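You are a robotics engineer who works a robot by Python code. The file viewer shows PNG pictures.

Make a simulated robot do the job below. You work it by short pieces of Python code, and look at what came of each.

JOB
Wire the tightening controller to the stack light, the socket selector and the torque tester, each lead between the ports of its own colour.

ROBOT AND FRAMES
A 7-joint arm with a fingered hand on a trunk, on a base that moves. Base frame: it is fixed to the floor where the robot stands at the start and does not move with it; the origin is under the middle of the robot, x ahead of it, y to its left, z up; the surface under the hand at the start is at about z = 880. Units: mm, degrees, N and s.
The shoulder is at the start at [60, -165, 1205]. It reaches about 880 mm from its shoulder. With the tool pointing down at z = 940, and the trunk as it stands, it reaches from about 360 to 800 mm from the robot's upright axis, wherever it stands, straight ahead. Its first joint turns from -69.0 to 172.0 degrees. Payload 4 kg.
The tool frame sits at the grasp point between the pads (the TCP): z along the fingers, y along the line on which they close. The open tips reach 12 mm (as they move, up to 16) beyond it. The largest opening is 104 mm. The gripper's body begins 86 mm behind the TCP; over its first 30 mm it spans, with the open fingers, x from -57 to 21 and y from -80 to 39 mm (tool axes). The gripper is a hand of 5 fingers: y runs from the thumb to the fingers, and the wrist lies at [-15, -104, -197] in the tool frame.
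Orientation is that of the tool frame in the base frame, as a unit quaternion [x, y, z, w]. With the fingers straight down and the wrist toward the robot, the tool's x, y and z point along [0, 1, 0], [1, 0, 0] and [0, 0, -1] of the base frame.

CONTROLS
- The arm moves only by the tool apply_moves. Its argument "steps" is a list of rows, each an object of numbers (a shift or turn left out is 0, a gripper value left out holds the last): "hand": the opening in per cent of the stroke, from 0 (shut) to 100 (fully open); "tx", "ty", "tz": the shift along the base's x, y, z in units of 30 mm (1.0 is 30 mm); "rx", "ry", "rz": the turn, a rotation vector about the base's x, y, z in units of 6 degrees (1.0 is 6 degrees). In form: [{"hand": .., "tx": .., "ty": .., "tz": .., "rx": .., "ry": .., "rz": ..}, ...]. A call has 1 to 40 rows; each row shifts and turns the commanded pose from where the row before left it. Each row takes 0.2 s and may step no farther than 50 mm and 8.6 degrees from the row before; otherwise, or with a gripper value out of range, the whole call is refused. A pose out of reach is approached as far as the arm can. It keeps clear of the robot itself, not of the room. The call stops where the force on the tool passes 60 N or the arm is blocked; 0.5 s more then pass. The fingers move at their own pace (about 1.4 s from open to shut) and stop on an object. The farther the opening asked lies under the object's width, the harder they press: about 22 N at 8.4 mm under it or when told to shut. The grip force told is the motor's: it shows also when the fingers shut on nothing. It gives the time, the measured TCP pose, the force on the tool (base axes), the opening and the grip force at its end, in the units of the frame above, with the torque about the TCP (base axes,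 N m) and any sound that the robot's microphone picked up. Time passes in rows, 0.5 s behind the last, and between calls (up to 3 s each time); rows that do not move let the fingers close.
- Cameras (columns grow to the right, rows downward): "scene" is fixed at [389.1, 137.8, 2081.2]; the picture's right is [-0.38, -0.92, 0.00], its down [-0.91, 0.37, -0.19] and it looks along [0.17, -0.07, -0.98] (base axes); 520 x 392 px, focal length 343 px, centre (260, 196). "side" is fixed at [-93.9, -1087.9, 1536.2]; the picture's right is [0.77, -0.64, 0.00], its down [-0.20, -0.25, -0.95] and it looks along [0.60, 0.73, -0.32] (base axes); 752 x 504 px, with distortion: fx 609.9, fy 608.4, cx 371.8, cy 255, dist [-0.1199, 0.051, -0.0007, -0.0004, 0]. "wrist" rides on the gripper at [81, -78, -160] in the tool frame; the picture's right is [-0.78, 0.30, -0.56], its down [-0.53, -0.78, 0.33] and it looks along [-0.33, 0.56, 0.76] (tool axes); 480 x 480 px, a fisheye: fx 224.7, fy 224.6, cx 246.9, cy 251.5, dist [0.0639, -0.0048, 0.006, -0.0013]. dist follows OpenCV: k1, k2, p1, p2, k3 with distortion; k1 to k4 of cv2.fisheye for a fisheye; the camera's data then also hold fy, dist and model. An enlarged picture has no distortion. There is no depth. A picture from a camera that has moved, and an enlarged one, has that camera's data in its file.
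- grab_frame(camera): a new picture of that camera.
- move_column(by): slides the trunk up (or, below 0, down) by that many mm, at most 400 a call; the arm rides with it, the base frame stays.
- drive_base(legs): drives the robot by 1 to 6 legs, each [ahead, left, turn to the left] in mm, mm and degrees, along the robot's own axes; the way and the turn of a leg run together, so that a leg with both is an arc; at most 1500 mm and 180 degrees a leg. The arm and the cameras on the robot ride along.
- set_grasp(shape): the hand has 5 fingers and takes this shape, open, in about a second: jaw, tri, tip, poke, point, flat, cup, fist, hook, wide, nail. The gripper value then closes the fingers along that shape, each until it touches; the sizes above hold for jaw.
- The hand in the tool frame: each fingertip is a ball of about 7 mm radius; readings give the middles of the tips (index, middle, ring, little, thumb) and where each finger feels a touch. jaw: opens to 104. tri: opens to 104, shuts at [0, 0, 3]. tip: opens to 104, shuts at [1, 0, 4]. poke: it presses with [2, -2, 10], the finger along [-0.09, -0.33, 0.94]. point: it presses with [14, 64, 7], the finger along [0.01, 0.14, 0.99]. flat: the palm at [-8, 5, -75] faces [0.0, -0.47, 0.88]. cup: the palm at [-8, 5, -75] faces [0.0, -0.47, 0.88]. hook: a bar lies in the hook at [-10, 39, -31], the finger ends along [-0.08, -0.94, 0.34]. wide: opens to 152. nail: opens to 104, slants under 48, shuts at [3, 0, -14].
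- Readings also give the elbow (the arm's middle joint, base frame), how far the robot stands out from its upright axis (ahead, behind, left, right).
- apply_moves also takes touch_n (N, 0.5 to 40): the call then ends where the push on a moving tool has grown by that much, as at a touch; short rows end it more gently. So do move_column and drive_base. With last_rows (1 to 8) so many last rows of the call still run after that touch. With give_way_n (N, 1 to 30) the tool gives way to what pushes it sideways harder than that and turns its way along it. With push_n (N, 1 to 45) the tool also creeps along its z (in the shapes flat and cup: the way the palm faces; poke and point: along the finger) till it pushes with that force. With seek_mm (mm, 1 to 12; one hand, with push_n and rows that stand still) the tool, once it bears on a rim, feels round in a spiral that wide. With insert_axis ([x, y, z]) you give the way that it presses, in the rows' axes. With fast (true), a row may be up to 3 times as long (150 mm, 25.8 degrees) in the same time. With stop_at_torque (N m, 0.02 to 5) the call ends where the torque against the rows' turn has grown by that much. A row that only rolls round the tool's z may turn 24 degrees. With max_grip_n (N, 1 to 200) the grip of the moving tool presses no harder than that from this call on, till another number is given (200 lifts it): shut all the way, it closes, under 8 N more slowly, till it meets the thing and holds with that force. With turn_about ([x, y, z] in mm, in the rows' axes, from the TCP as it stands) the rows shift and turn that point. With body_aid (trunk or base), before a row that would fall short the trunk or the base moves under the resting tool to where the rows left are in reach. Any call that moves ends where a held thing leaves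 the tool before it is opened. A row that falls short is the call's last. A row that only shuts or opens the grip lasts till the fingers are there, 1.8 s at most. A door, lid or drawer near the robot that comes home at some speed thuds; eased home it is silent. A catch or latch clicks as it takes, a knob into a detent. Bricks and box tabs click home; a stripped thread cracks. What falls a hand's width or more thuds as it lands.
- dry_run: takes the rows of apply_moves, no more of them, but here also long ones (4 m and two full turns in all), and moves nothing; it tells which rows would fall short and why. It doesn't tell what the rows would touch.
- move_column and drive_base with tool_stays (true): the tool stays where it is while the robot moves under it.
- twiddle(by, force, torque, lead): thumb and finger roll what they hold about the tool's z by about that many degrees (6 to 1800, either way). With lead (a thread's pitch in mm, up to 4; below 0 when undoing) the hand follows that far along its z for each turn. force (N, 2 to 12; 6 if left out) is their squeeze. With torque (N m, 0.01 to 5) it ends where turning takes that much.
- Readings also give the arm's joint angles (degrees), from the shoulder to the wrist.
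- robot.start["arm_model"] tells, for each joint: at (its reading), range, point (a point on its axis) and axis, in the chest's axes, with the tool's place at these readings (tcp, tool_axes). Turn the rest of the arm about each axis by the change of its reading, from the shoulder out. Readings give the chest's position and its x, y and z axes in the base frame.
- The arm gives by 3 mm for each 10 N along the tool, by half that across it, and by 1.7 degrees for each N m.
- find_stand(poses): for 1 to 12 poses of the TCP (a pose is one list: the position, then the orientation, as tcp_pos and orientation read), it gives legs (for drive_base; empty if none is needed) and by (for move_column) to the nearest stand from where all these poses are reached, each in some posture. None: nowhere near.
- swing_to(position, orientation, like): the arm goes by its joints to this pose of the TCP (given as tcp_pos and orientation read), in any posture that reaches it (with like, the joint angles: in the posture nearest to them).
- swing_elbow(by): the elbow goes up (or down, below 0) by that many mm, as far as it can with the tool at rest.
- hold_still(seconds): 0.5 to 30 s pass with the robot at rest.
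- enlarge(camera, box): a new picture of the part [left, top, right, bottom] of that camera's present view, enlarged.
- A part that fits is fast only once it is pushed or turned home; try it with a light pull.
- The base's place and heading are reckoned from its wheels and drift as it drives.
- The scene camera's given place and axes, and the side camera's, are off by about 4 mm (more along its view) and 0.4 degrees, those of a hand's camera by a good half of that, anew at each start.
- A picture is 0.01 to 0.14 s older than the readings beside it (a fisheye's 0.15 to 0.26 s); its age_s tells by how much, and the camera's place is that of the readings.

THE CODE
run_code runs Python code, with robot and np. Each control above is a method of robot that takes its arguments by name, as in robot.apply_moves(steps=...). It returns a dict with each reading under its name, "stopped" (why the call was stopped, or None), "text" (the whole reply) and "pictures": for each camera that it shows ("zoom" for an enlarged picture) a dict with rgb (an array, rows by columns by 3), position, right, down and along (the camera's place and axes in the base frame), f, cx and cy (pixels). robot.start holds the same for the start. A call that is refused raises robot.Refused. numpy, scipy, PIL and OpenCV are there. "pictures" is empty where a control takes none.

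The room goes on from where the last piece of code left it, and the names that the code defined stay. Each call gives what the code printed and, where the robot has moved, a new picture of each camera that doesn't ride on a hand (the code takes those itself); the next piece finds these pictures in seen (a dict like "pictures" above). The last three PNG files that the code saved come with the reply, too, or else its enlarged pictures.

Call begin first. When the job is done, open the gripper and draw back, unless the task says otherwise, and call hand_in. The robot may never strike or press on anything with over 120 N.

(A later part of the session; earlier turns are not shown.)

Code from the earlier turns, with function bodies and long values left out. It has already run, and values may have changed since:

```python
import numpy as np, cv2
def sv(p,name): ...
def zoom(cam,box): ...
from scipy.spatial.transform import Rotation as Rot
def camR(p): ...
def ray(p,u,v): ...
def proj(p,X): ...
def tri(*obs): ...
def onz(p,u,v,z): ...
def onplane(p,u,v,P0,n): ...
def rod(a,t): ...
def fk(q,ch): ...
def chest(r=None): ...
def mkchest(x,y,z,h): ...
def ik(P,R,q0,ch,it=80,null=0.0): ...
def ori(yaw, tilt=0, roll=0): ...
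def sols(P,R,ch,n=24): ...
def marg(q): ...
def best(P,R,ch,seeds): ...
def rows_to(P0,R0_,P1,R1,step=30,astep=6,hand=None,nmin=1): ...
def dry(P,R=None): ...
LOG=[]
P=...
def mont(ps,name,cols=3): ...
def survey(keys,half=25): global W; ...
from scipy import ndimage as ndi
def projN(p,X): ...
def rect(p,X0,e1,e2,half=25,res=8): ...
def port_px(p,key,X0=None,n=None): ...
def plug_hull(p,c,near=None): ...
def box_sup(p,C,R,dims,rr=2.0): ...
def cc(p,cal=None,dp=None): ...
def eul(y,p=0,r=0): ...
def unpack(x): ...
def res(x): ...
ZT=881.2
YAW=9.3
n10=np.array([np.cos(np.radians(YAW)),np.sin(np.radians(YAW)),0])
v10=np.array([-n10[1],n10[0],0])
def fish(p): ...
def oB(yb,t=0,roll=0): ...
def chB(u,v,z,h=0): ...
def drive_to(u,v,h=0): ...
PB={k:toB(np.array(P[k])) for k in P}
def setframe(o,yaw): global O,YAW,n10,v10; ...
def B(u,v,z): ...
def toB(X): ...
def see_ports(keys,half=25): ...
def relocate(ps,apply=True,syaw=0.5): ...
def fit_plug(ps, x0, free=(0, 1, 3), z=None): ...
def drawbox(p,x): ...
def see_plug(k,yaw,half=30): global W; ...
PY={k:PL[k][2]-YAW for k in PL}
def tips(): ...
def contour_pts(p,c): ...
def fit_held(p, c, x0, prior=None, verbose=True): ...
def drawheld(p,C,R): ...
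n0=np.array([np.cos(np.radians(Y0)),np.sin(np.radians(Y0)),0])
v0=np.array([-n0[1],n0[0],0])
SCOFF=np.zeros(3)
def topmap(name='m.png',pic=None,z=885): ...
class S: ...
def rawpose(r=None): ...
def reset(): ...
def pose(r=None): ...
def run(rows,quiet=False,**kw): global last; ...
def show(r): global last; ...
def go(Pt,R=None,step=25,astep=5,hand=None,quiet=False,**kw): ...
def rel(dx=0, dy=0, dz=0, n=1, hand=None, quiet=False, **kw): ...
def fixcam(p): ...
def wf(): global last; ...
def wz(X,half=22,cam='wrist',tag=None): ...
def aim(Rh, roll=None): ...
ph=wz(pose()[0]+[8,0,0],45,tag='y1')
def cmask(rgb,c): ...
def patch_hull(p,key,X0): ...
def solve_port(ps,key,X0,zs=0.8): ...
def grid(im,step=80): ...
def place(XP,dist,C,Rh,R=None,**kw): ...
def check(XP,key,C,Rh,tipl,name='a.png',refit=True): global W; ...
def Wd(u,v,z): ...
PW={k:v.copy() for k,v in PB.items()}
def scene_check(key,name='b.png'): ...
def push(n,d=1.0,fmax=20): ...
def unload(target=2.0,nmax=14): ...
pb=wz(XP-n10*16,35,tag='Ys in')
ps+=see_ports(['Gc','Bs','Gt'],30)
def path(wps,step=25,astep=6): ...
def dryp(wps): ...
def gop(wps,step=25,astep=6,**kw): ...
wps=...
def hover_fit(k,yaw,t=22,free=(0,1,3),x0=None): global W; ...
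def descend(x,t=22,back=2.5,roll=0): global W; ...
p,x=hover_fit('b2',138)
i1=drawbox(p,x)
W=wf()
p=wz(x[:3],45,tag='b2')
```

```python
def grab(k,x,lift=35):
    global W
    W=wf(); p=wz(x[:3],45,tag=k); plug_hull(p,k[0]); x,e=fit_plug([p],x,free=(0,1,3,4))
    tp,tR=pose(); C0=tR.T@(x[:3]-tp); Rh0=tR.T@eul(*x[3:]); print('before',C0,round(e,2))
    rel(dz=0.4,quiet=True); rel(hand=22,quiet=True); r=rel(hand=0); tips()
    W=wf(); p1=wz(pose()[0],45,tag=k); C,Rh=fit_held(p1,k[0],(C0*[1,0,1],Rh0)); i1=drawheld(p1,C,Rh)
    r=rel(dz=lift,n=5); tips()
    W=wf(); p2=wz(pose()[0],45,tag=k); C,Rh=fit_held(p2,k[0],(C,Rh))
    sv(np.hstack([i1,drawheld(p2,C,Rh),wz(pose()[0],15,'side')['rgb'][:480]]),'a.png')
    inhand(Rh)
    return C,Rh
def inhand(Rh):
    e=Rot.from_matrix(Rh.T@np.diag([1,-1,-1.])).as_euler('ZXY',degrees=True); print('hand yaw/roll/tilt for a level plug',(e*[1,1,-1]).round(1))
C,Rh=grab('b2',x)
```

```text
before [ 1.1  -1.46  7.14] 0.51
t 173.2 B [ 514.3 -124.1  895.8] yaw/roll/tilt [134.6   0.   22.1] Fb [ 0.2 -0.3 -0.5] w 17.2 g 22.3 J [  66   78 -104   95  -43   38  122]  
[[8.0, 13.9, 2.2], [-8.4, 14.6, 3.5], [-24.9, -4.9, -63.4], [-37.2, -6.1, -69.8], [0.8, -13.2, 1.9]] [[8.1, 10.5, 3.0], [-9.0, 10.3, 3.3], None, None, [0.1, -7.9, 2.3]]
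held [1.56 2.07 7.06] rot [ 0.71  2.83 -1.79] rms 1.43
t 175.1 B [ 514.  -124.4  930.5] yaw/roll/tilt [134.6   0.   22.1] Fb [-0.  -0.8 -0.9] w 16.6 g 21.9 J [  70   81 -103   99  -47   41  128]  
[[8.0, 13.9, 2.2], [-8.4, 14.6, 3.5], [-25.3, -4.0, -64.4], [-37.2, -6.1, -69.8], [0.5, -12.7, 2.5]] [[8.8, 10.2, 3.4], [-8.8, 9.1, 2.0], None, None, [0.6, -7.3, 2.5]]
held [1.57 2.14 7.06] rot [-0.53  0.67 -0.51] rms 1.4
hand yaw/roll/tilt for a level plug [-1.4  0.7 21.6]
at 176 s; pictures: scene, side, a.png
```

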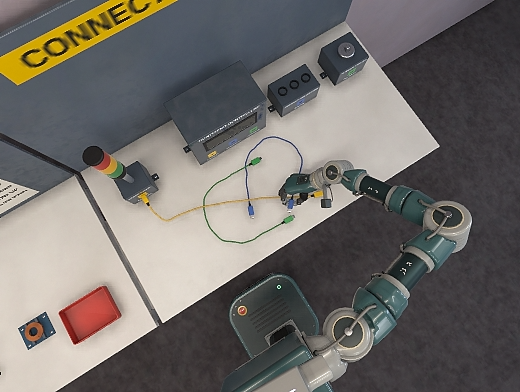

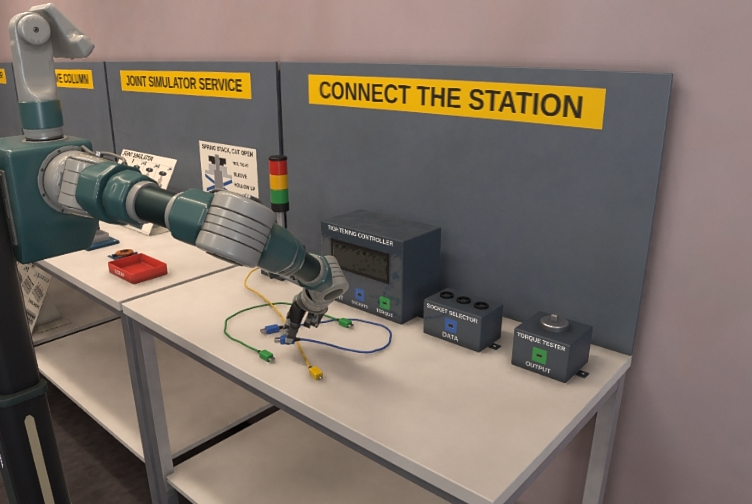

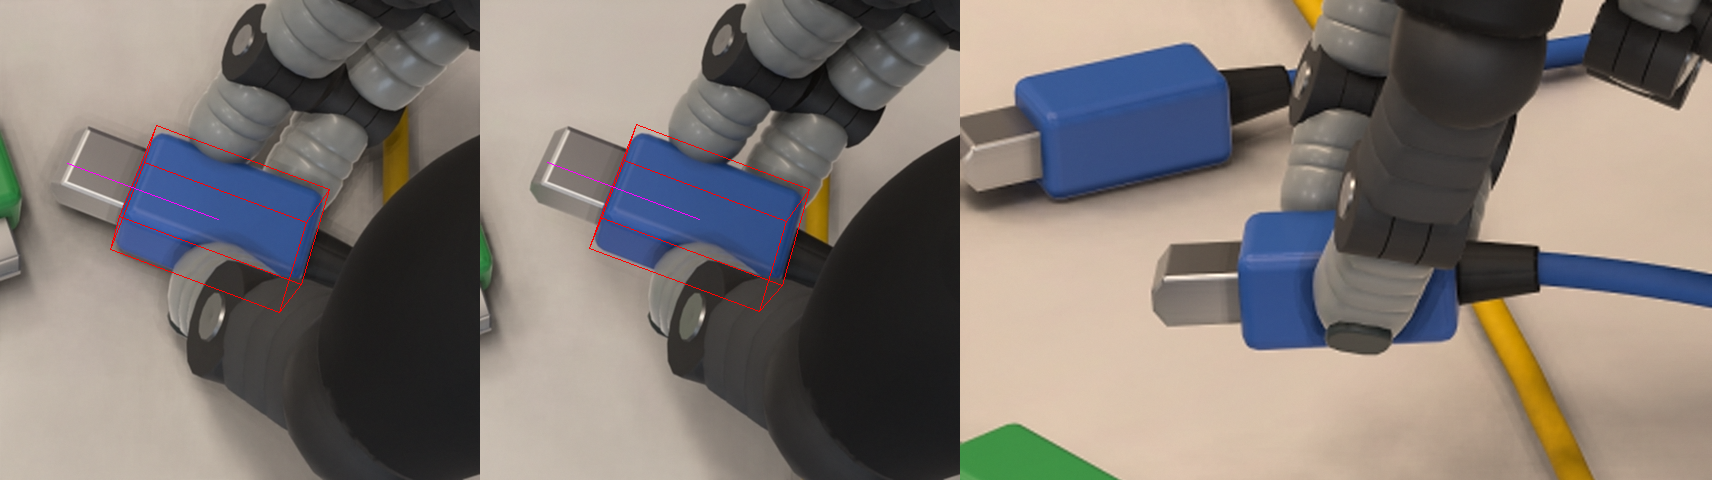

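```python
Ri=aim(Rh)
wps=[(B(515,-170,990),oB(165,20)),(B(515,-230,1000),oB(-140,18)),(B(540,-300,1000),oB(-85,18)),(B(610,-350,990),oB(-35,20)),(B(680,-354,965),Ri)]
dryp(wps+[(B(790,-354,932),Ri)])
r=gop(wps,step=15,astep=4); tips()
topmap()
```

```text
every row is in reach
t 177.6 B [ 513.7 -170.6  990. ] yaw/roll/tilt [164.8   0.1  19.8] Fb [ 0.  -0.4 -0.3] w 16.7 g 21.6 J [ 76  78 -97  88 -49  73 108]  
t 180.8 B [ 514.7 -229.7  998.8] yaw/roll/tilt [-140.1   -0.2   18.1] Fb [-0.9 -0.6  0.5] w 16.7 g 22.1 J [ 80  65 -98  76 -65 104  67]  
t 184.0 B [ 539.  -298.1  999.1] yaw/roll/tilt [-85.1  -0.3  18.2] Fb [-0.8  0.5 -0.3] w 14.9 g 23.0 J [  89   63 -109   84  -94  110   21]  
t 187.0 B [ 609.6 -349.4  989.6] yaw/roll/tilt [-34.7   0.1  19.9] Fb [ 0.   0.9 -0.5] w 15.6 g 21.6 J [  91   68 -114   91 -124   92  -19]  
t 189.3 B [ 681.  -354.1  963.9] yaw/roll/tilt [-1.2  1.  21.5] Fb [-0.3 -0.8 -0.4] w 15.6 g 21.7 J [  90   68 -118   86 -135   64  -42]  
[[8.4, 14.2, 4.1], [-8.4, 14.6, 3.5], [-25.3, -4.0, -64.4], [-37.2, -6.1, -69.8], [0.5, -12.7, 2.5]] [[8.4, 10.0, 3.7], [-8.7, 9.8, 3.5], None, None, [0.9, -8.3, 2.5]]
at 189 s; pictures: scene, side, m.png
```

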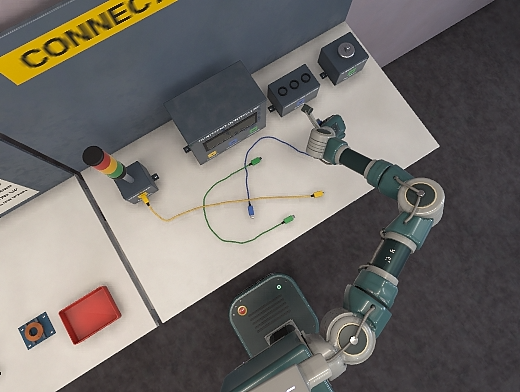

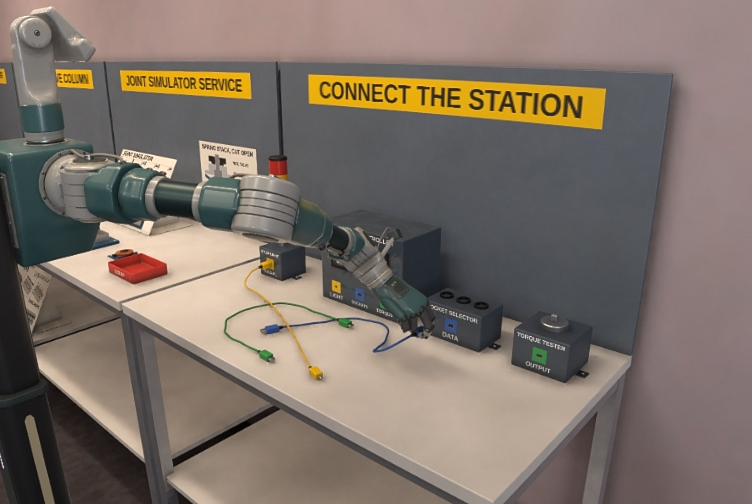

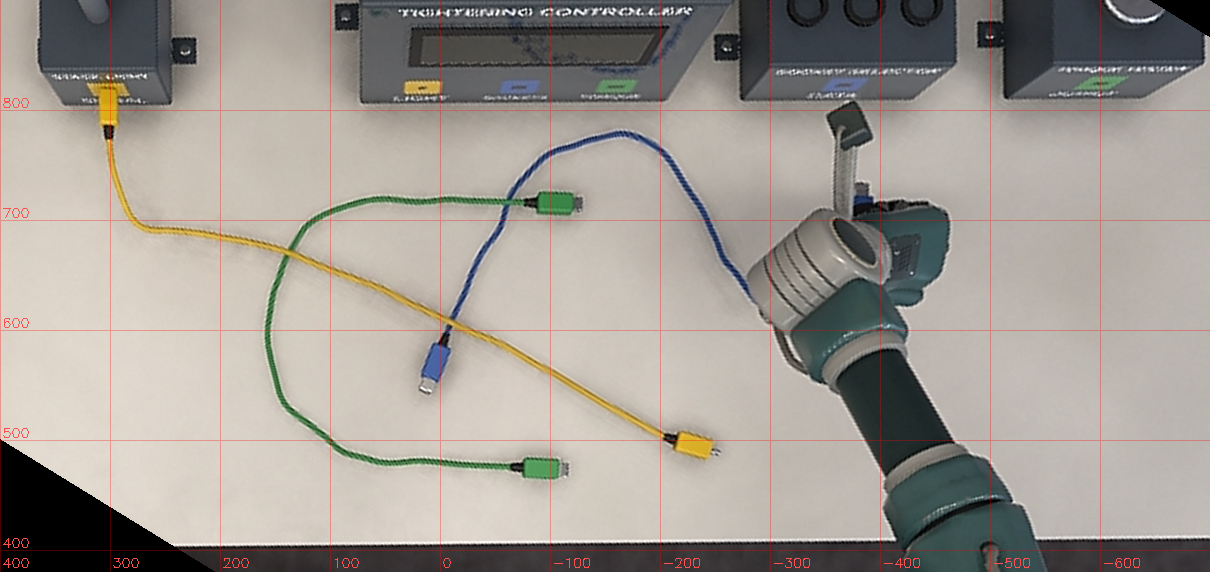

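```python
def measure_port(key):
    ps=[]
    u,v,z=PB[key]
    for d in [(-127,0,40),(-105,-25,45),(-85,15,18),(-65,0,10)]:
        go(B(u+d[0],v+d[1],z+d[2]),step=12,quiet=True); ps+=survey([key],30)
    XP,dy=solve_port(ps,key,P[key]); XP2,_=solve_port(ps,key,XP,zs=10)
    return XP,ps
XP,ps=measure_port('Bs')
ph=wz(pose()[0]+n10*6,42,tag='b2'); C,Rh=fit_held(ph,'b',(C,Rh),prior=[1,1,1]); inhand(Rh)
i1,_=rect(cc(wz(B(807,-354,890),70)),B(807,-354,ZT+1.5),-v10,-n10,60,4)
sv(np.hstack([drawheld(ph,C,Rh),grid(i1,40),wz(pose()[0],15,'side')['rgb'][:480]]),'a.png')
```

```text
Traceback (most recent call last):
  File "code46", line 9, in <module>
    XP,ps=measure_port('Bs')
          ~~~~~~~~~~~~^^^^^^
  File "code46", line 7, in measure_port
    XP,dy=solve_port(ps,key,P[key]); XP2,_=solve_port(ps,key,XP,zs=10)
          ~~~~~~~~~~^^^^^^^^^^^^^^^
  File "code33", line 21, in solve_port
    q=cc(p); p['uv']=port_px(q,key,X0); p['patch']=q['patch']; p['ph']=patch_hull(p,key,X0)
                                                   ~^^^^^^^^^
KeyError: 'patch'
at 196 s; pictures: scene, side, 405_zoom.png, 409_zoom.png, 413_zoom.png
```

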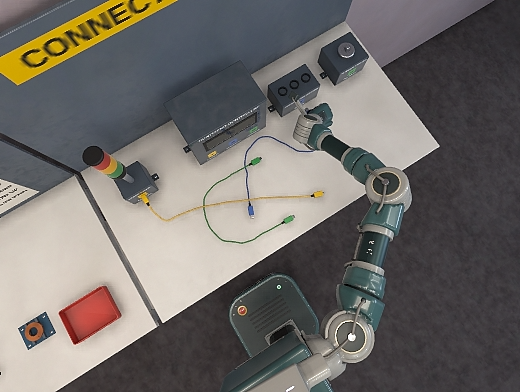

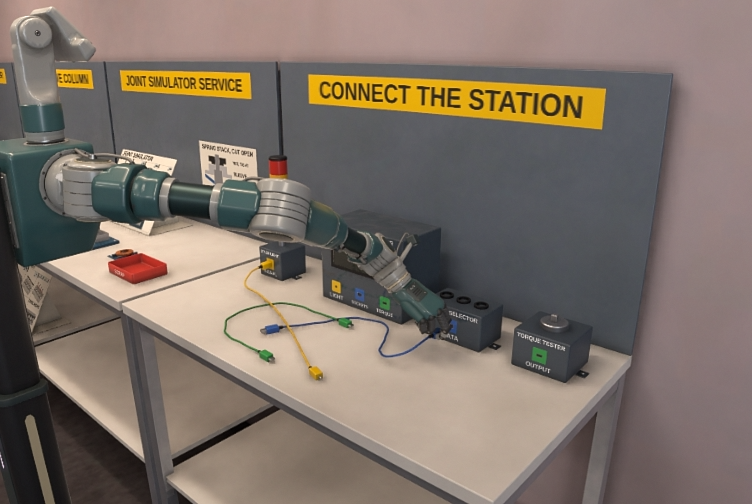

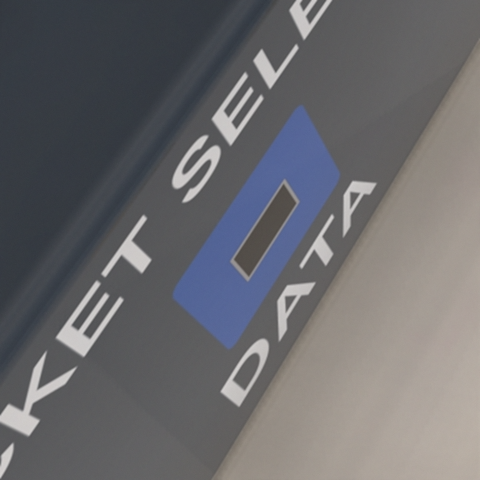

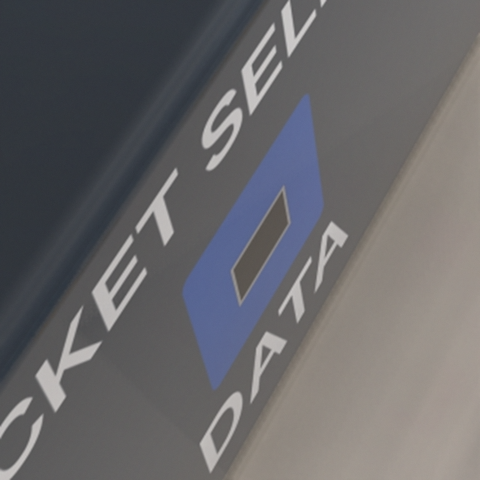

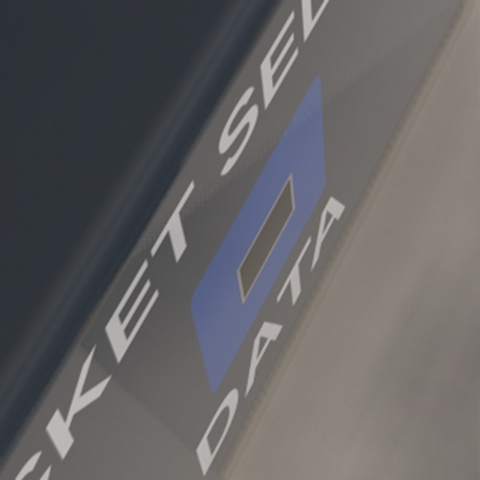

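```python
def pmask(im,c):
    f=cv2.GaussianBlur(im,(5,5),0).astype(float); R_,G_,B_=f[...,0],f[...,1],f[...,2]
    ch={'B':B_-(R_+G_)/2,'G':G_-(R_+B_)/2,'Y':(R_+G_)/2-B_}[c]
    hi=np.percentile(ch,90); lo=np.median(ch[f.sum(2)>0]); m=ch>(hi+lo)/2
    m=ndi.binary_opening(m,iterations=3); lab,nn=ndi.label(m)
    if nn==0: return None
    return lab==1+np.argmax(ndi.sum(m,lab,range(1,nn+1)))
def port_px(p,key,X0=None,n=None):
    n=n10 if n is None else n
    X0=np.array(P[key] if X0 is None else X0,float)
    e1=np.array([n[1],-n[0],0]); e2=np.array([0,0,-1.])
    im,g=rect(p,X0,e1,e2,32,8); m=pmask(im,key[0])
    if m is None: return None
    f=ndi.binary_fill_holes(m); hole=ndi.binary_opening(f&~m,iterations=3)
    lab,nn=ndi.label(hole)
    if nn==0: return None
    hole=lab==1+np.argmax(ndi.sum(hole,lab,range(1,nn+1)))
    ys,xs=np.nonzero(hole); a,b=g[xs].mean(),g[ys].mean()
    X=X0+a*e1+b*e2
    p['hole']=(np.std(g[xs])*12**.5,np.std(g[ys])*12**.5); yy,xx=np.nonzero(f); p['patch']=(np.ptp(g[xx]),np.ptp(g[yy]),g[xx].mean()-a,g[yy].mean()-b)
    p['uv']=projN(p,X)[0][0]
    return p['uv']
def patch_hull(p,key,X0):
    q=cc(p); e1=-v10; e2=np.array([0,0,-1.])
    im,g=rect(q,X0,e1,e2,32,8); m=pmask(im,key[0])
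    ys,xs=np.nonzero(m); h=cv2.convexHull(np.c_[xs,ys].astype(np.int32))[:,0,:]
    X=X0+g[h[:,0]][:,None]*e1+g[h[:,1]][:,None]*e2
    return projN(q,X)[0]
ps=[p for p in LOG if p['tag']=='Bs'][-4:]
XP,dy=solve_port(ps,'Bs',P['Bs']); XP2,_=solve_port(ps,'Bs',XP,zs=10)
W=wf()
ph=wz(pose()[0]+n10*6,42,tag='b2'); C,Rh=fit_held(ph,'b',(C,Rh),prior=[1,1,1]); inhand(Rh)
i1,_=rect(cc(wz(B(807,-354,890),70)),B(807,-354,ZT+1.5),-v10,-n10,60,4)
sv(np.hstack([drawheld(ph,C,Rh),grid(i1,40),wz(pose()[0],15,'side')['rgb'][:480]]),'a.png')
```

```text
Bs bench [ 805.73 -354.14  925.91] yaw 0.04 size 32.13 cost 6.2 [array([32.1, 32. ]), array([32.1, 32. ]), array([32.1, 31.9]), array([32. , 31.8])]
Bs bench [ 806.06 -354.55  924.84] yaw 0.03 size 32.22 cost 6.0 [array([32.2, 32. ]), array([32.1, 32.1]), array([32.1, 32. ]), array([32.1, 31.9])]
held [0.69 1.78 7.36] rot [-2.58 -0.35 -3.71] rms 1.43
hand yaw/roll/tilt for a level plug [-3.9  4.5 21.9]
at 197 s; pictures: scene, side, a.png
```

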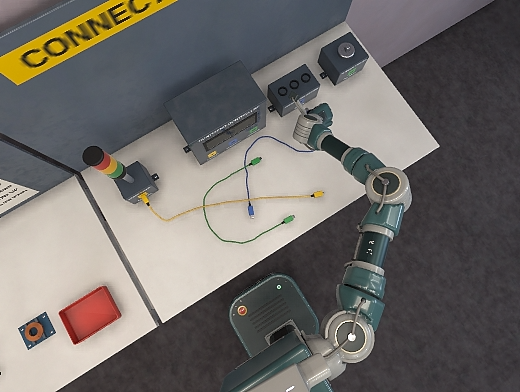

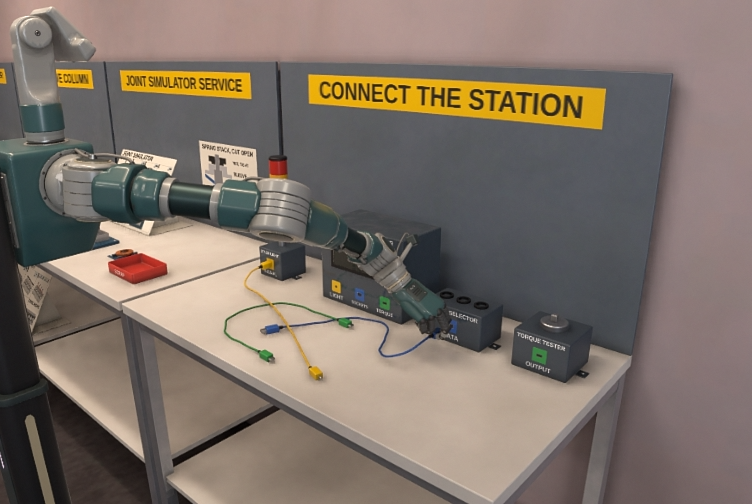

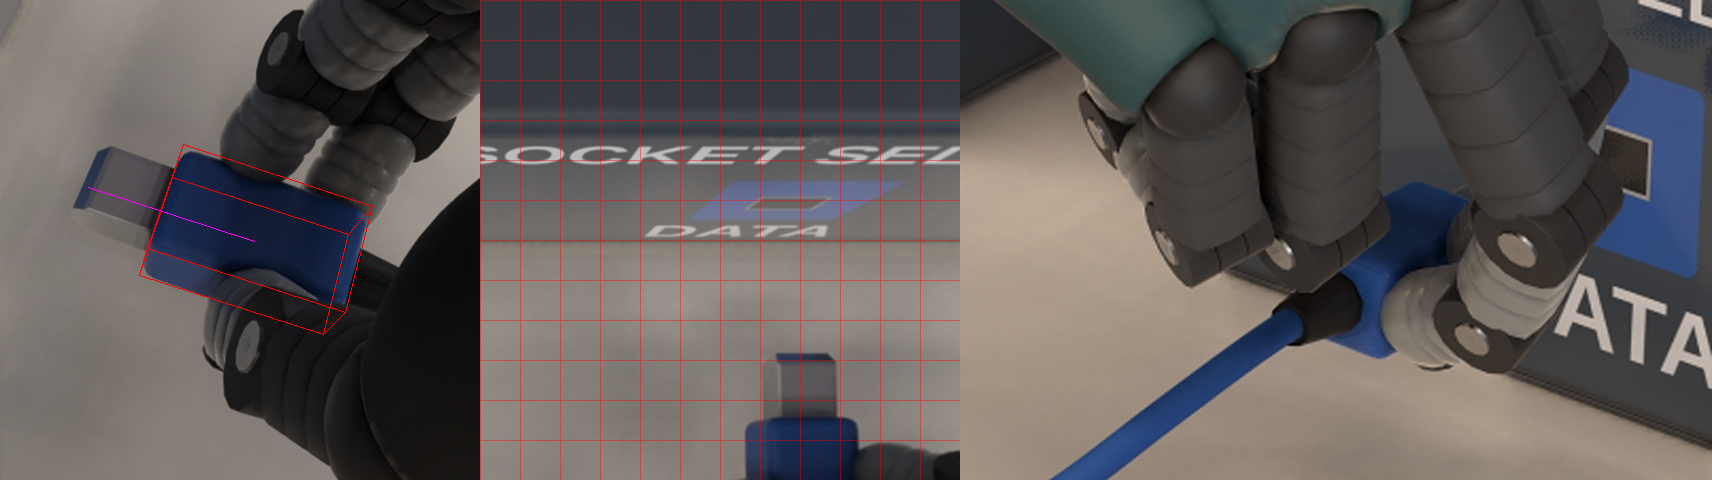

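```python
def lineup(XP,key,name='a.png',dist=6):
    global W
    W=wf(); pz=wz(XP-n10*12,30,tag=key+'L'); q=cc(pz)
    i1,g=rect(q,XP-n10*12,-v10,-n10,20,16)
    Xs=Wd(*PW[key])+SCOFF
    pz2=wz(Xs-12*n0,10,'scene'); i2,g=rect(pz2,Xs-12*n0,-v0,-n0,20,16)
    d=Xs-pz2['position']; e=XP-q['position']
    print('slopes dv/dz: wrist %.2f scene %.2f; du/dz: wrist %.2f scene %.2f; 16 px/mm'%((e@v10)/e[2],(d@v0)/d[2],(e@n10)/e[2],(d@n0)/d[2]))
    def en(i): 
        i=i.astype(float); lo,hi=np.percentile(i,0.5),np.percentile(i,99.7); return np.clip((i-lo)/(hi-lo),0,1)**0.8*255
    out=np.hstack([en(i1),en(i2)]).astype(np.uint8)
    for k in range(0,1280,32): cv2.line(out,(k,0),(k,10 if k%160 else 25),(255,0,0),1); cv2.line(out,(k,629 if k%160 else 615),(k,639),(255,0,0),1)
    sv(out,name)
PW['Bs']=np.array([807,-354.4,926.])
XP=B(805.8,-354.3,925.8); TIPL={'y':9.5,'b':14.0,'g':12.0}
Ri=oB(-3.2,21.8,4.2)
place(XP,15.9+14+14,C,Rh,Ri,step=10)
place(XP,15.9+14+6,C,Rh,Ri,step=4,touch_n=3)
lineup(XP,'Bs')
```

```text
t 197.7 B [ 759.2 -352.6  932.1] yaw/roll/tilt [-3.1  3.9 21.6] Fb [ 0.3 -0.8  0.1] w 15.6 g 22.0 J [  82   53 -114   61 -124   56  -49]  
t 198.6 B [ 766.6 -352.1  931.9] yaw/roll/tilt [-3.1  3.9 21.6] Fb [-0.6  0.1 -0.5] w 15.7 g 21.8 J [  82   52 -113   59 -123   56  -50]  
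slopes dv/dz: wrist 0.33 scene 0.37; du/dz: wrist -0.11 scene -0.35; 16 px/mm
at 199 s; pictures: scene, side, a.png
```

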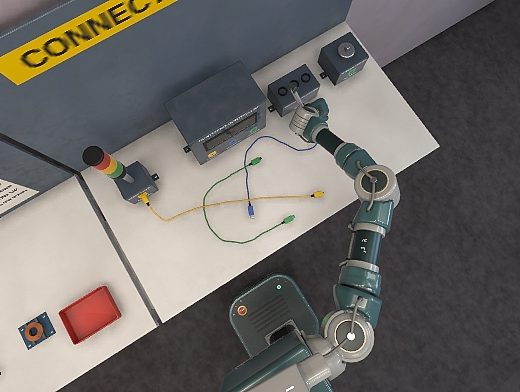

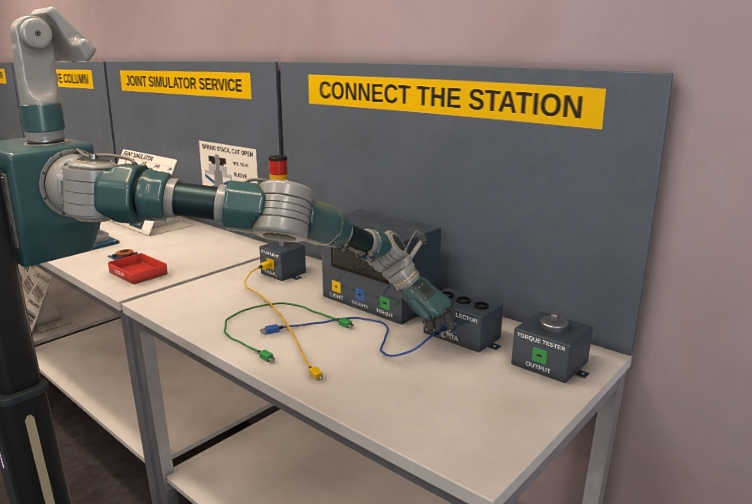

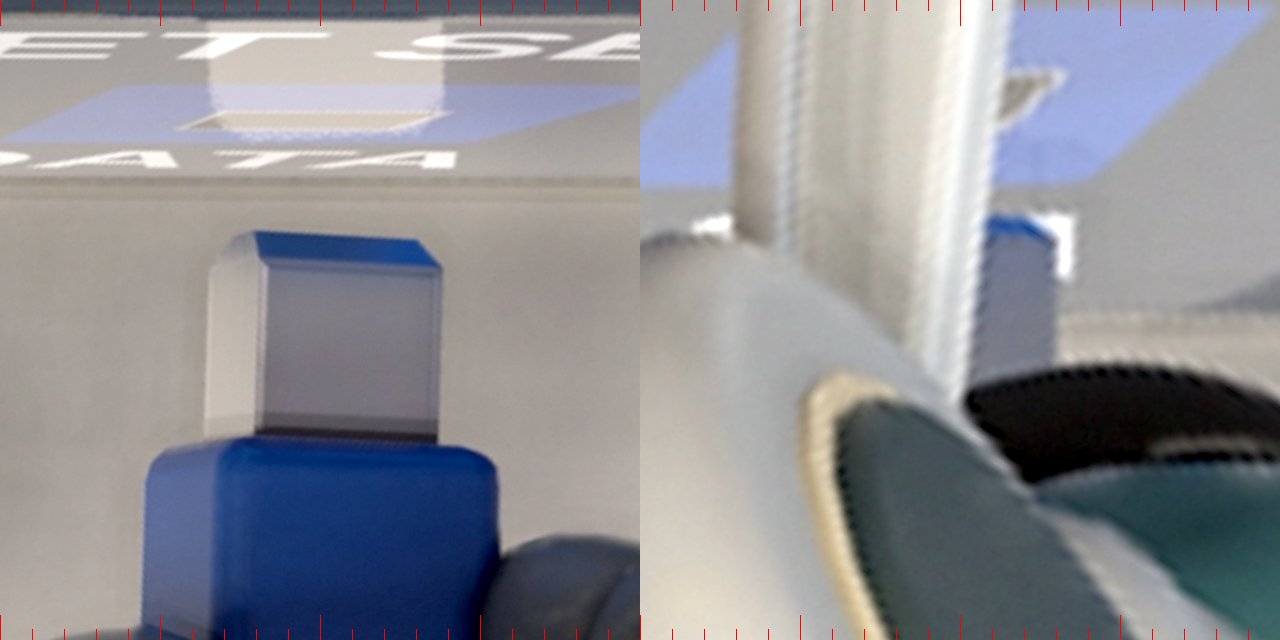

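```python
def adjust(C,Rh,tipl,dv=0,dz=0,yaw=0,pitch=0,roll=0,du=0):
    tp,tR=pose(); tt=C+Rh[:,0]*(15.9+tipl); T=tp+tR@tt
    R=eul(YAW)@eul(yaw,pitch,roll)@eul(-YAW)@tR
    T=T+dv*v10+du*n10+[0,0,dz]
    return go(T-R@tt,R,step=2,astep=1.5)
adjust(C,Rh,14,dv=0.6,dz=0.9,yaw=2.4,pitch=1.2,roll=-2.5,du=2.5)
lineup(XP,'Bs')
```

```text
t 200.1 B [ 769.5 -353.2  933.6] yaw/roll/tilt [-0.7  1.8 23.3] Fb [0.5 0.7 0.8] w 15.7 g 21.7 J [  82   52 -116   60 -126   54  -47]  
slopes dv/dz: wrist 0.38 scene 0.37; du/dz: wrist -0.14 scene -0.35; 16 px/mm
at 201 s; pictures: scene, side, a.png
```

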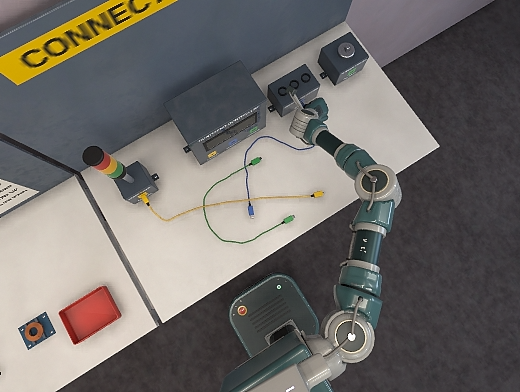

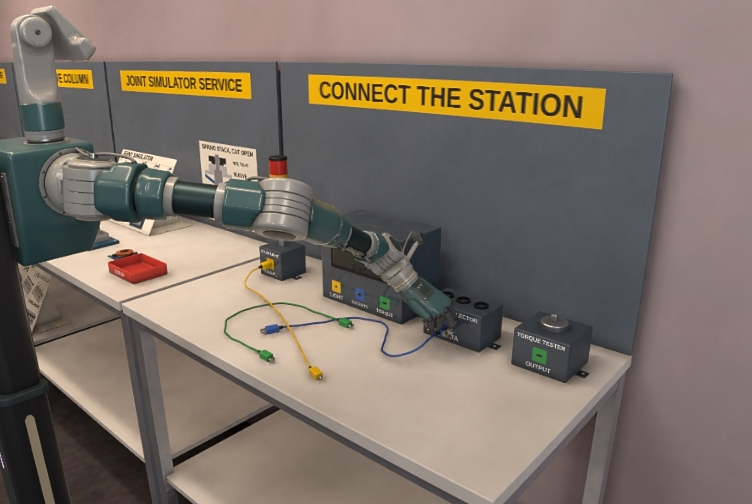

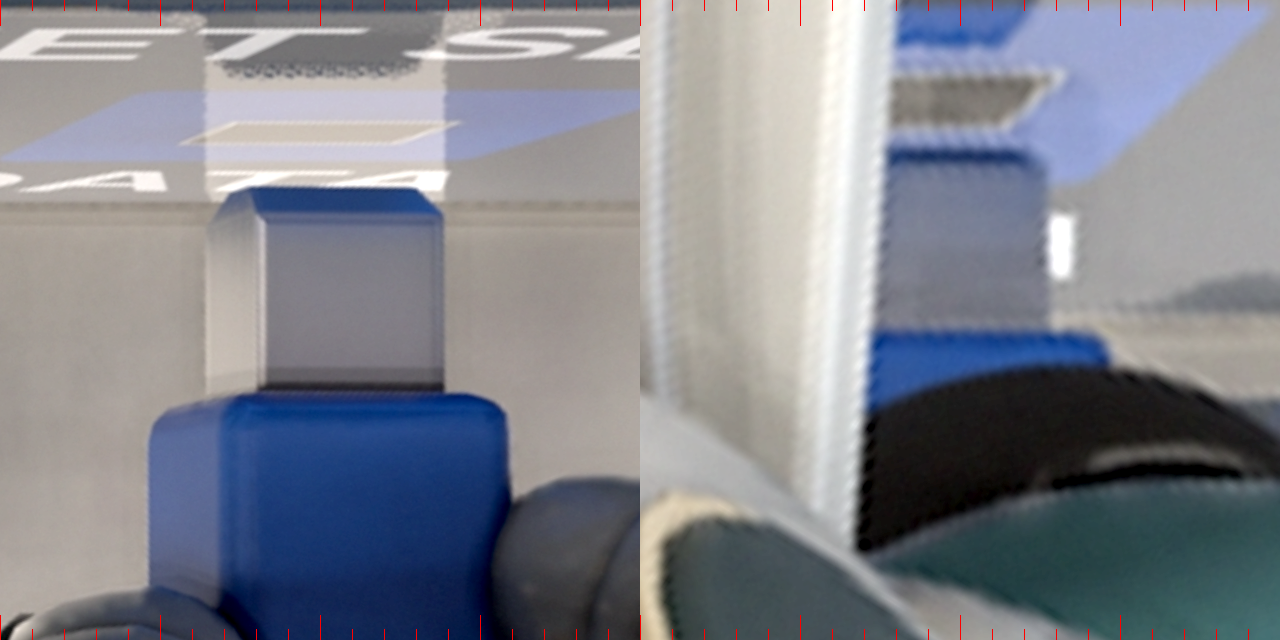

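```python
def push(n,d=1.0,fmax=20,lat=7,after=None):
    snap=None
    for i in range(n):
        r=run([{'tx':float(n10[0]*d/30),'ty':float(n10[1]*d/30)},{},{}],quiet=True)
        F=eul(-YAW)@np.array(r.get('mean force',r['contact_force']))
        extra=[l for l in r['text'].split('\n') if 'heard' in l]
        print(i,toB(rawpose()[0]).round(1),'F',F.round(1),'T',r['ft_torque'],'w',r['width'],extra)
        if extra and snap is None: snap=i
        if r['stopped'] or -F[0]>fmax or np.hypot(F[1],F[2])>lat: break
        if after is not None and snap is not None and i>=snap+after: break
rel(0,0.2,0.3,quiet=True)
push(8,1.5,7)
lineup(XP,'Bs')
```

```text
0 [ 770.8 -353.2  933.6] F [-0.  -0.5 -0.2] T [0.01, -0.02, 0.02] w 15.7 []
1 [ 772.2 -351.7  933.5] F [-0.4 -0.1 -0.4] T [0.04, -0.02, 0.0] w 15.7 []
2 [ 772.7 -352.9  932.9] F [-0.1 -0.1  0.1] T [-0.02, -0.02, 0.0] w 15.7 []
3 [ 776.6 -353.5  933.7] F [ 0.1 -0.  -0.3] T [0.0, 0.02, -0.01] w 15.7 []
4 [ 776.9 -352.5  933.3] F [-2.3  0.4 -0.8] T [0.01, 0.01, 0.02] w 15.8 []
5 [ 776.6 -352.3  931.6] F [-3.6  0.6  0. ] T [-0.02, 0.01, 0.0] w 15.9 []
6 [ 776.9 -352.6  931.6] F [-5.4  0.5 -0.2] T [-0.03, 0.04, 0.02] w 15.9 []
7 [ 778.6 -352.2  933.4] F [-6.3  0.6  0.5] T [0.0, 0.0, 0.06] w 15.9 []
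slopes dv/dz: wrist 0.38 scene 0.37; du/dz: wrist -0.08 scene -0.35; 16 px/mm
at 207 s; pictures: scene, side, a.png
```

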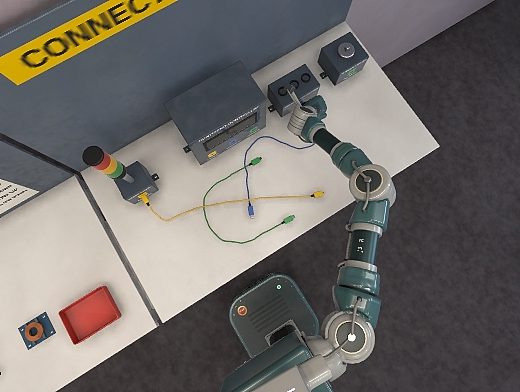

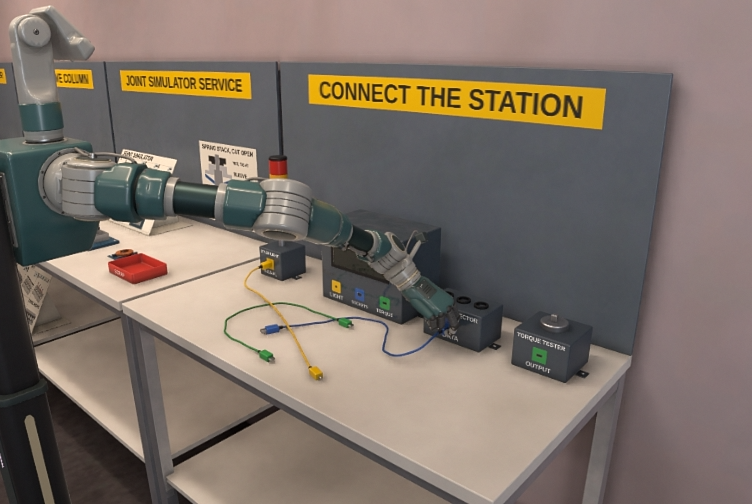

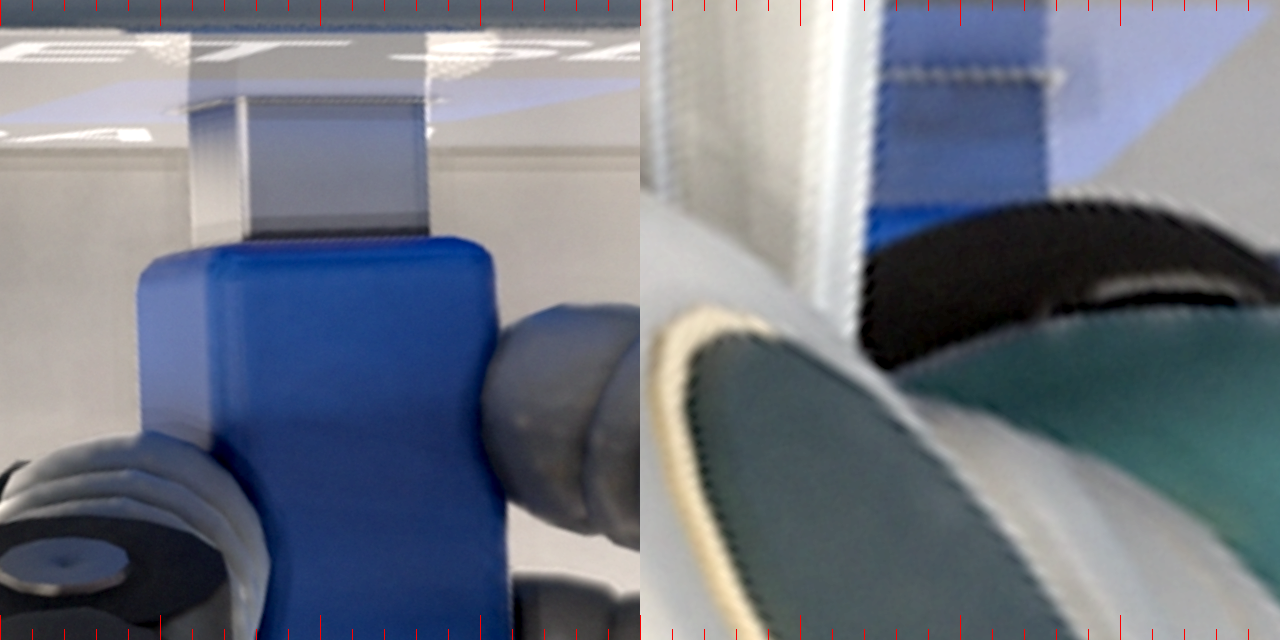

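```python
push(16,1.5,21,after=2)
lineup(XP,'Bs')
```

```text
0 [ 781.5 -354.2  932.5] F [-6.3  0.8 -0. ] T [-0.04, 0.02, 0.01] w 15.8 []
1 [ 781.7 -353.7  933.2] F [-8.4  1.1  0.2] T [-0.06, -0.01, 0.07] w 15.7 []
2 [ 781.7 -354.1  933.8] F [-9.2  0.9  0.2] T [-0.07, 0.05, 0.08] w 15.7 []
3 [ 783.5 -355.5  932.7] F [-11.    1.7   0.8] T [-0.07, 0.01, 0.06] w 15.7 []
4 [ 784.  -355.6  932.8] F [-12.6   1.8   1.1] T [-0.03, 0.03, 0.05] w 15.9 []
5 [ 784.7 -355.7  934.4] F [-13.5   2.1   1.2] T [0.01, 0.04, 0.06] w 15.8 []
6 [ 785.9 -355.4  933. ] F [-15.9   2.8   1.6] T [-0.02, 0.05, 0.09] w 15.8 []
7 [ 788.  -354.6  932.8] F [-13.3   1.3   0.8] T [0.01, 0.01, -0.09] w 15.3 ['heard: snap']
8 [ 788.4 -354.6  932.8] F [-13.5   0.9  -0.2] T [0.03, 0.05, -0.03] w 15.3 []
9 [ 789.2 -355.5  932.8] F [-15.3   2.2  -0.4] T [0.05, 0.05, -0.02] w 15.3 []
slopes dv/dz: wrist 0.37 scene 0.37; du/dz: wrist -0.02 scene -0.35; 16 px/mm
at 215 s; pictures: scene, side, a.png
```

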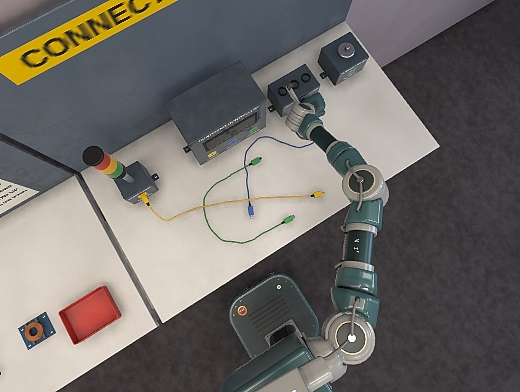

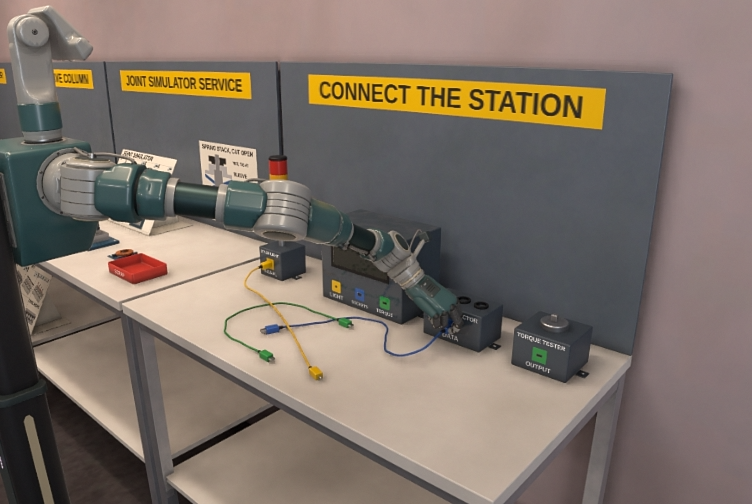

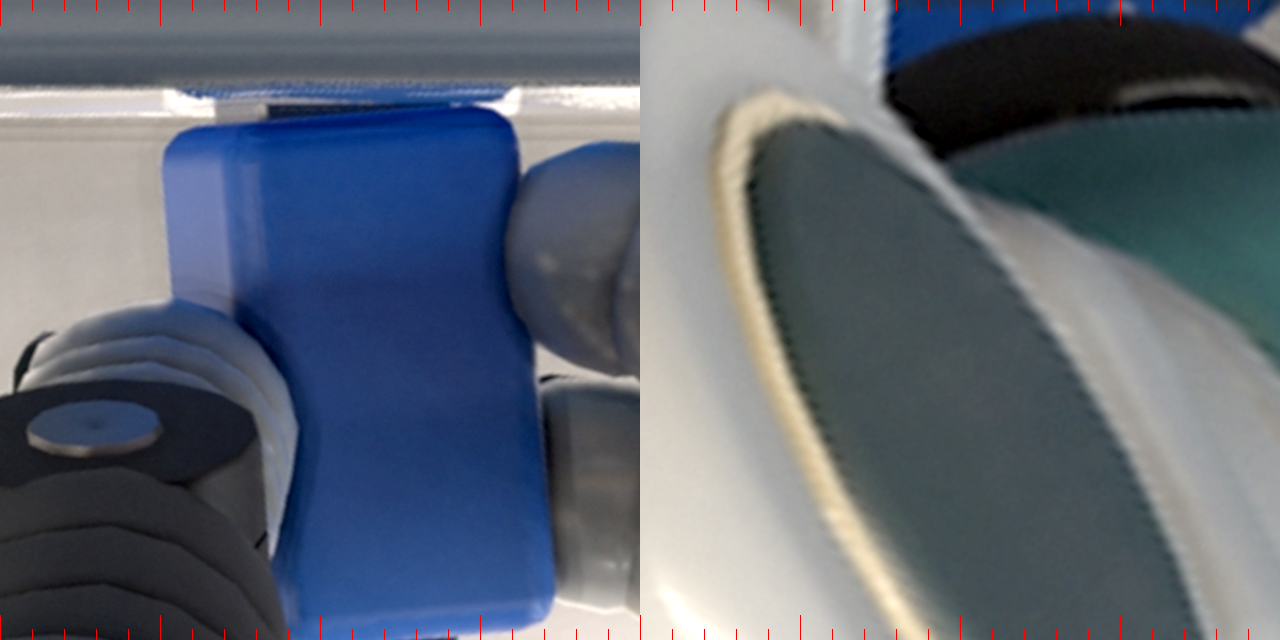

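```python
def release(key):
    global W
    unload(2.0)
    push(1,1.5)
    rel(hand=22,quiet=True); rel(hand=36); reset()
    rel(-6,0,45,n=4)
    W=wf(); pa=wz(XP-n10*16,30,tag=key+' in'); i1,_=rect(cc(pa),XP-n10*12,-v10,-n10,20,12)
    rel(-50,0,25,n=3)
    W=wf(); pb=wz(XP-n10*16,30,tag=key+' in')
    sv(np.hstack([grid(i1,24),pb['rgb'],wz(Wd(*PW[key])-n0*12,14,'side')['rgb'][:480]]),'a.png')
release('Bs')
```

```text
[ 788.2 -354.8  932.5] [-15.    2.3   0.2] None
[ 787.8 -354.4  932.4] [-12.    1.3   0.5] None
[ 788.1 -353.7  932.2] [-8.8  1.3 -0.1] None
[ 787.1 -352.8  932. ] [-5.7  1.7  0.2] None
[ 786.3 -352.5  933. ] [-3.   1.6 -1.1] None
[ 786.1 -352.6  933.1] [-0.7  1.7 -2.1] None
[ 785.8 -352.5  933. ] [ 2.3  1.9 -0.7] None
0 [ 786.9 -353.7  933.4] F [ 0.5  3.3 -1.9] T [0.01, -0.06, 0.09] w 14.7 []
t 223.1 B [ 785.9 -353.8  932.9] yaw/roll/tilt [-0.6  1.9 23.2] Fb [-1.   0.8 -0.3] w 37.8 g 0.1 J [  81   49 -115   54 -124   52  -51]  
t 224.5 B [ 779.4 -353.3  977.8] yaw/roll/tilt [-0.8  1.9 23.3] Fb [0.7 0.4 0.2] w 37.8 g 0.1 J [  87   53 -114   62 -125   58  -52]  
t 226.1 B [ 730.3 -353.8 1004. ] yaw/roll/tilt [-0.8  2.  23.3] Fb [-0.1  0.5 -1.2] w 37.8 g 0.1 J [  92   64 -114   78 -130   64  -49]
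at 227 s; pictures: scene, side, a.png
```

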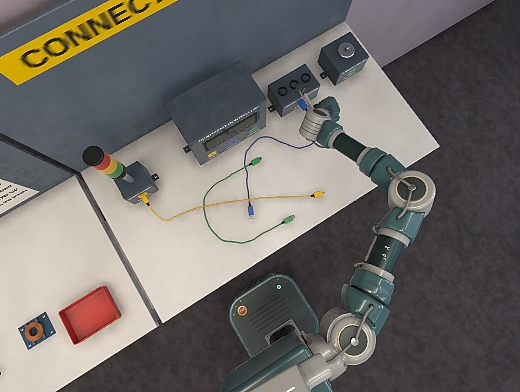

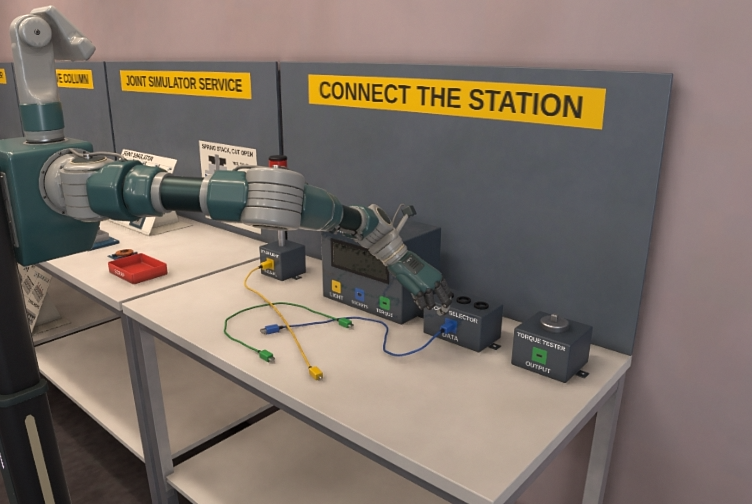

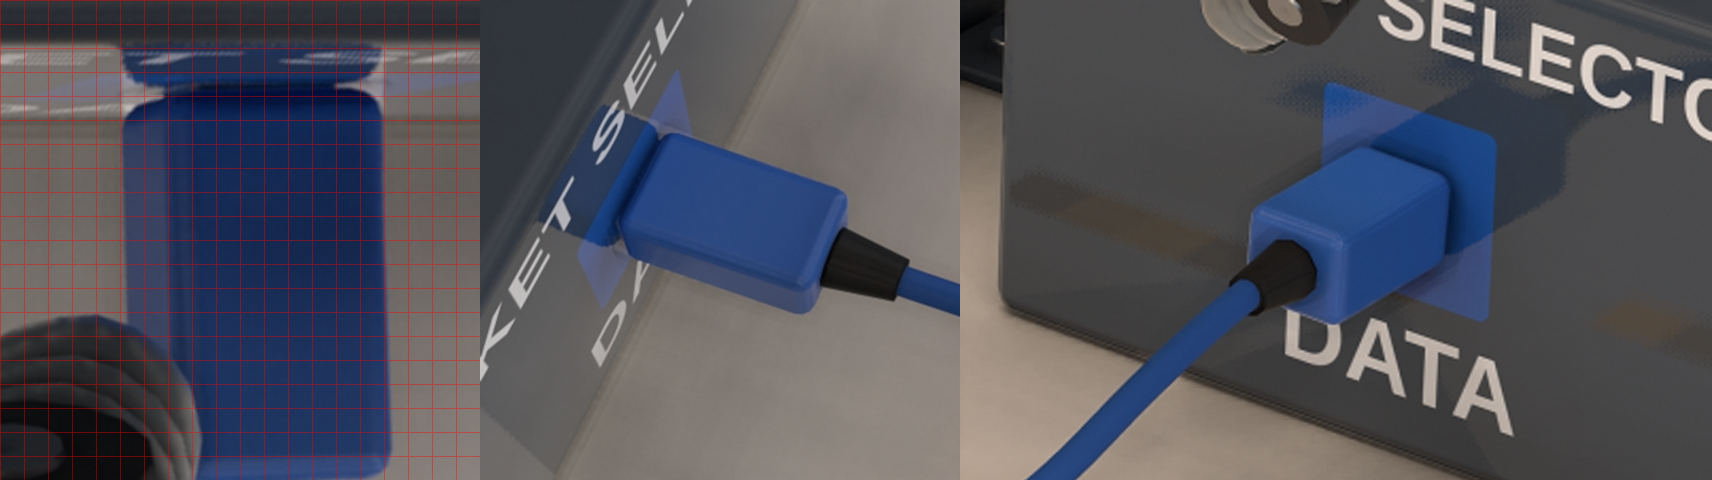

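```python
PB['y2']=np.array([495,-229,889.2]); P['y2']=B(*PB['y2'])
wps=[(B(620,-300,1020),oB(-30,20)),(B(500,-215,980),oB(-105,20))]
dryp(wps+[(B(495,-229,895),oB(-105,22))])
gop(wps)
p,x=hover_fit('y2',-105); sv(np.hstack([W['rgb'],drawbox(p,x)]),'a.png')
```

```text
every row is in reach
t 228.0 B [ 618.  -301.8 1020.1] yaw/roll/tilt [-30.1  -0.3  20.1] Fb [-0.3  0.8 -0.1] w 37.8 g 0.1 J [  92   66 -112   97 -124   97  -18]  
t 231.0 B [ 501.1 -214.6  981. ] yaw/roll/tilt [-105.3   -0.    20.3] Fb [-0.2  0.5  0.2] w 37.8 g 0.1 J [  87   61 -111   90  -78  105   51]  
t 232.0 B [ 506.  -213.   932.1] yaw/roll/tilt [-105.3   -0.4   22. ] Fb [-0.5 -0.3 -0.7] w 37.8 g 0.2 J [  81   56 -112   84  -80  101   50]  
y2 flat [ 492.92 -228.18  889.25] [-107.02    0.      0.  ] 1.12
y2 free [ 493.47 -228.3   890.79] [-107.42   -1.47    1.46] 0.41
at 232 s; pictures: scene, side, a.png
```

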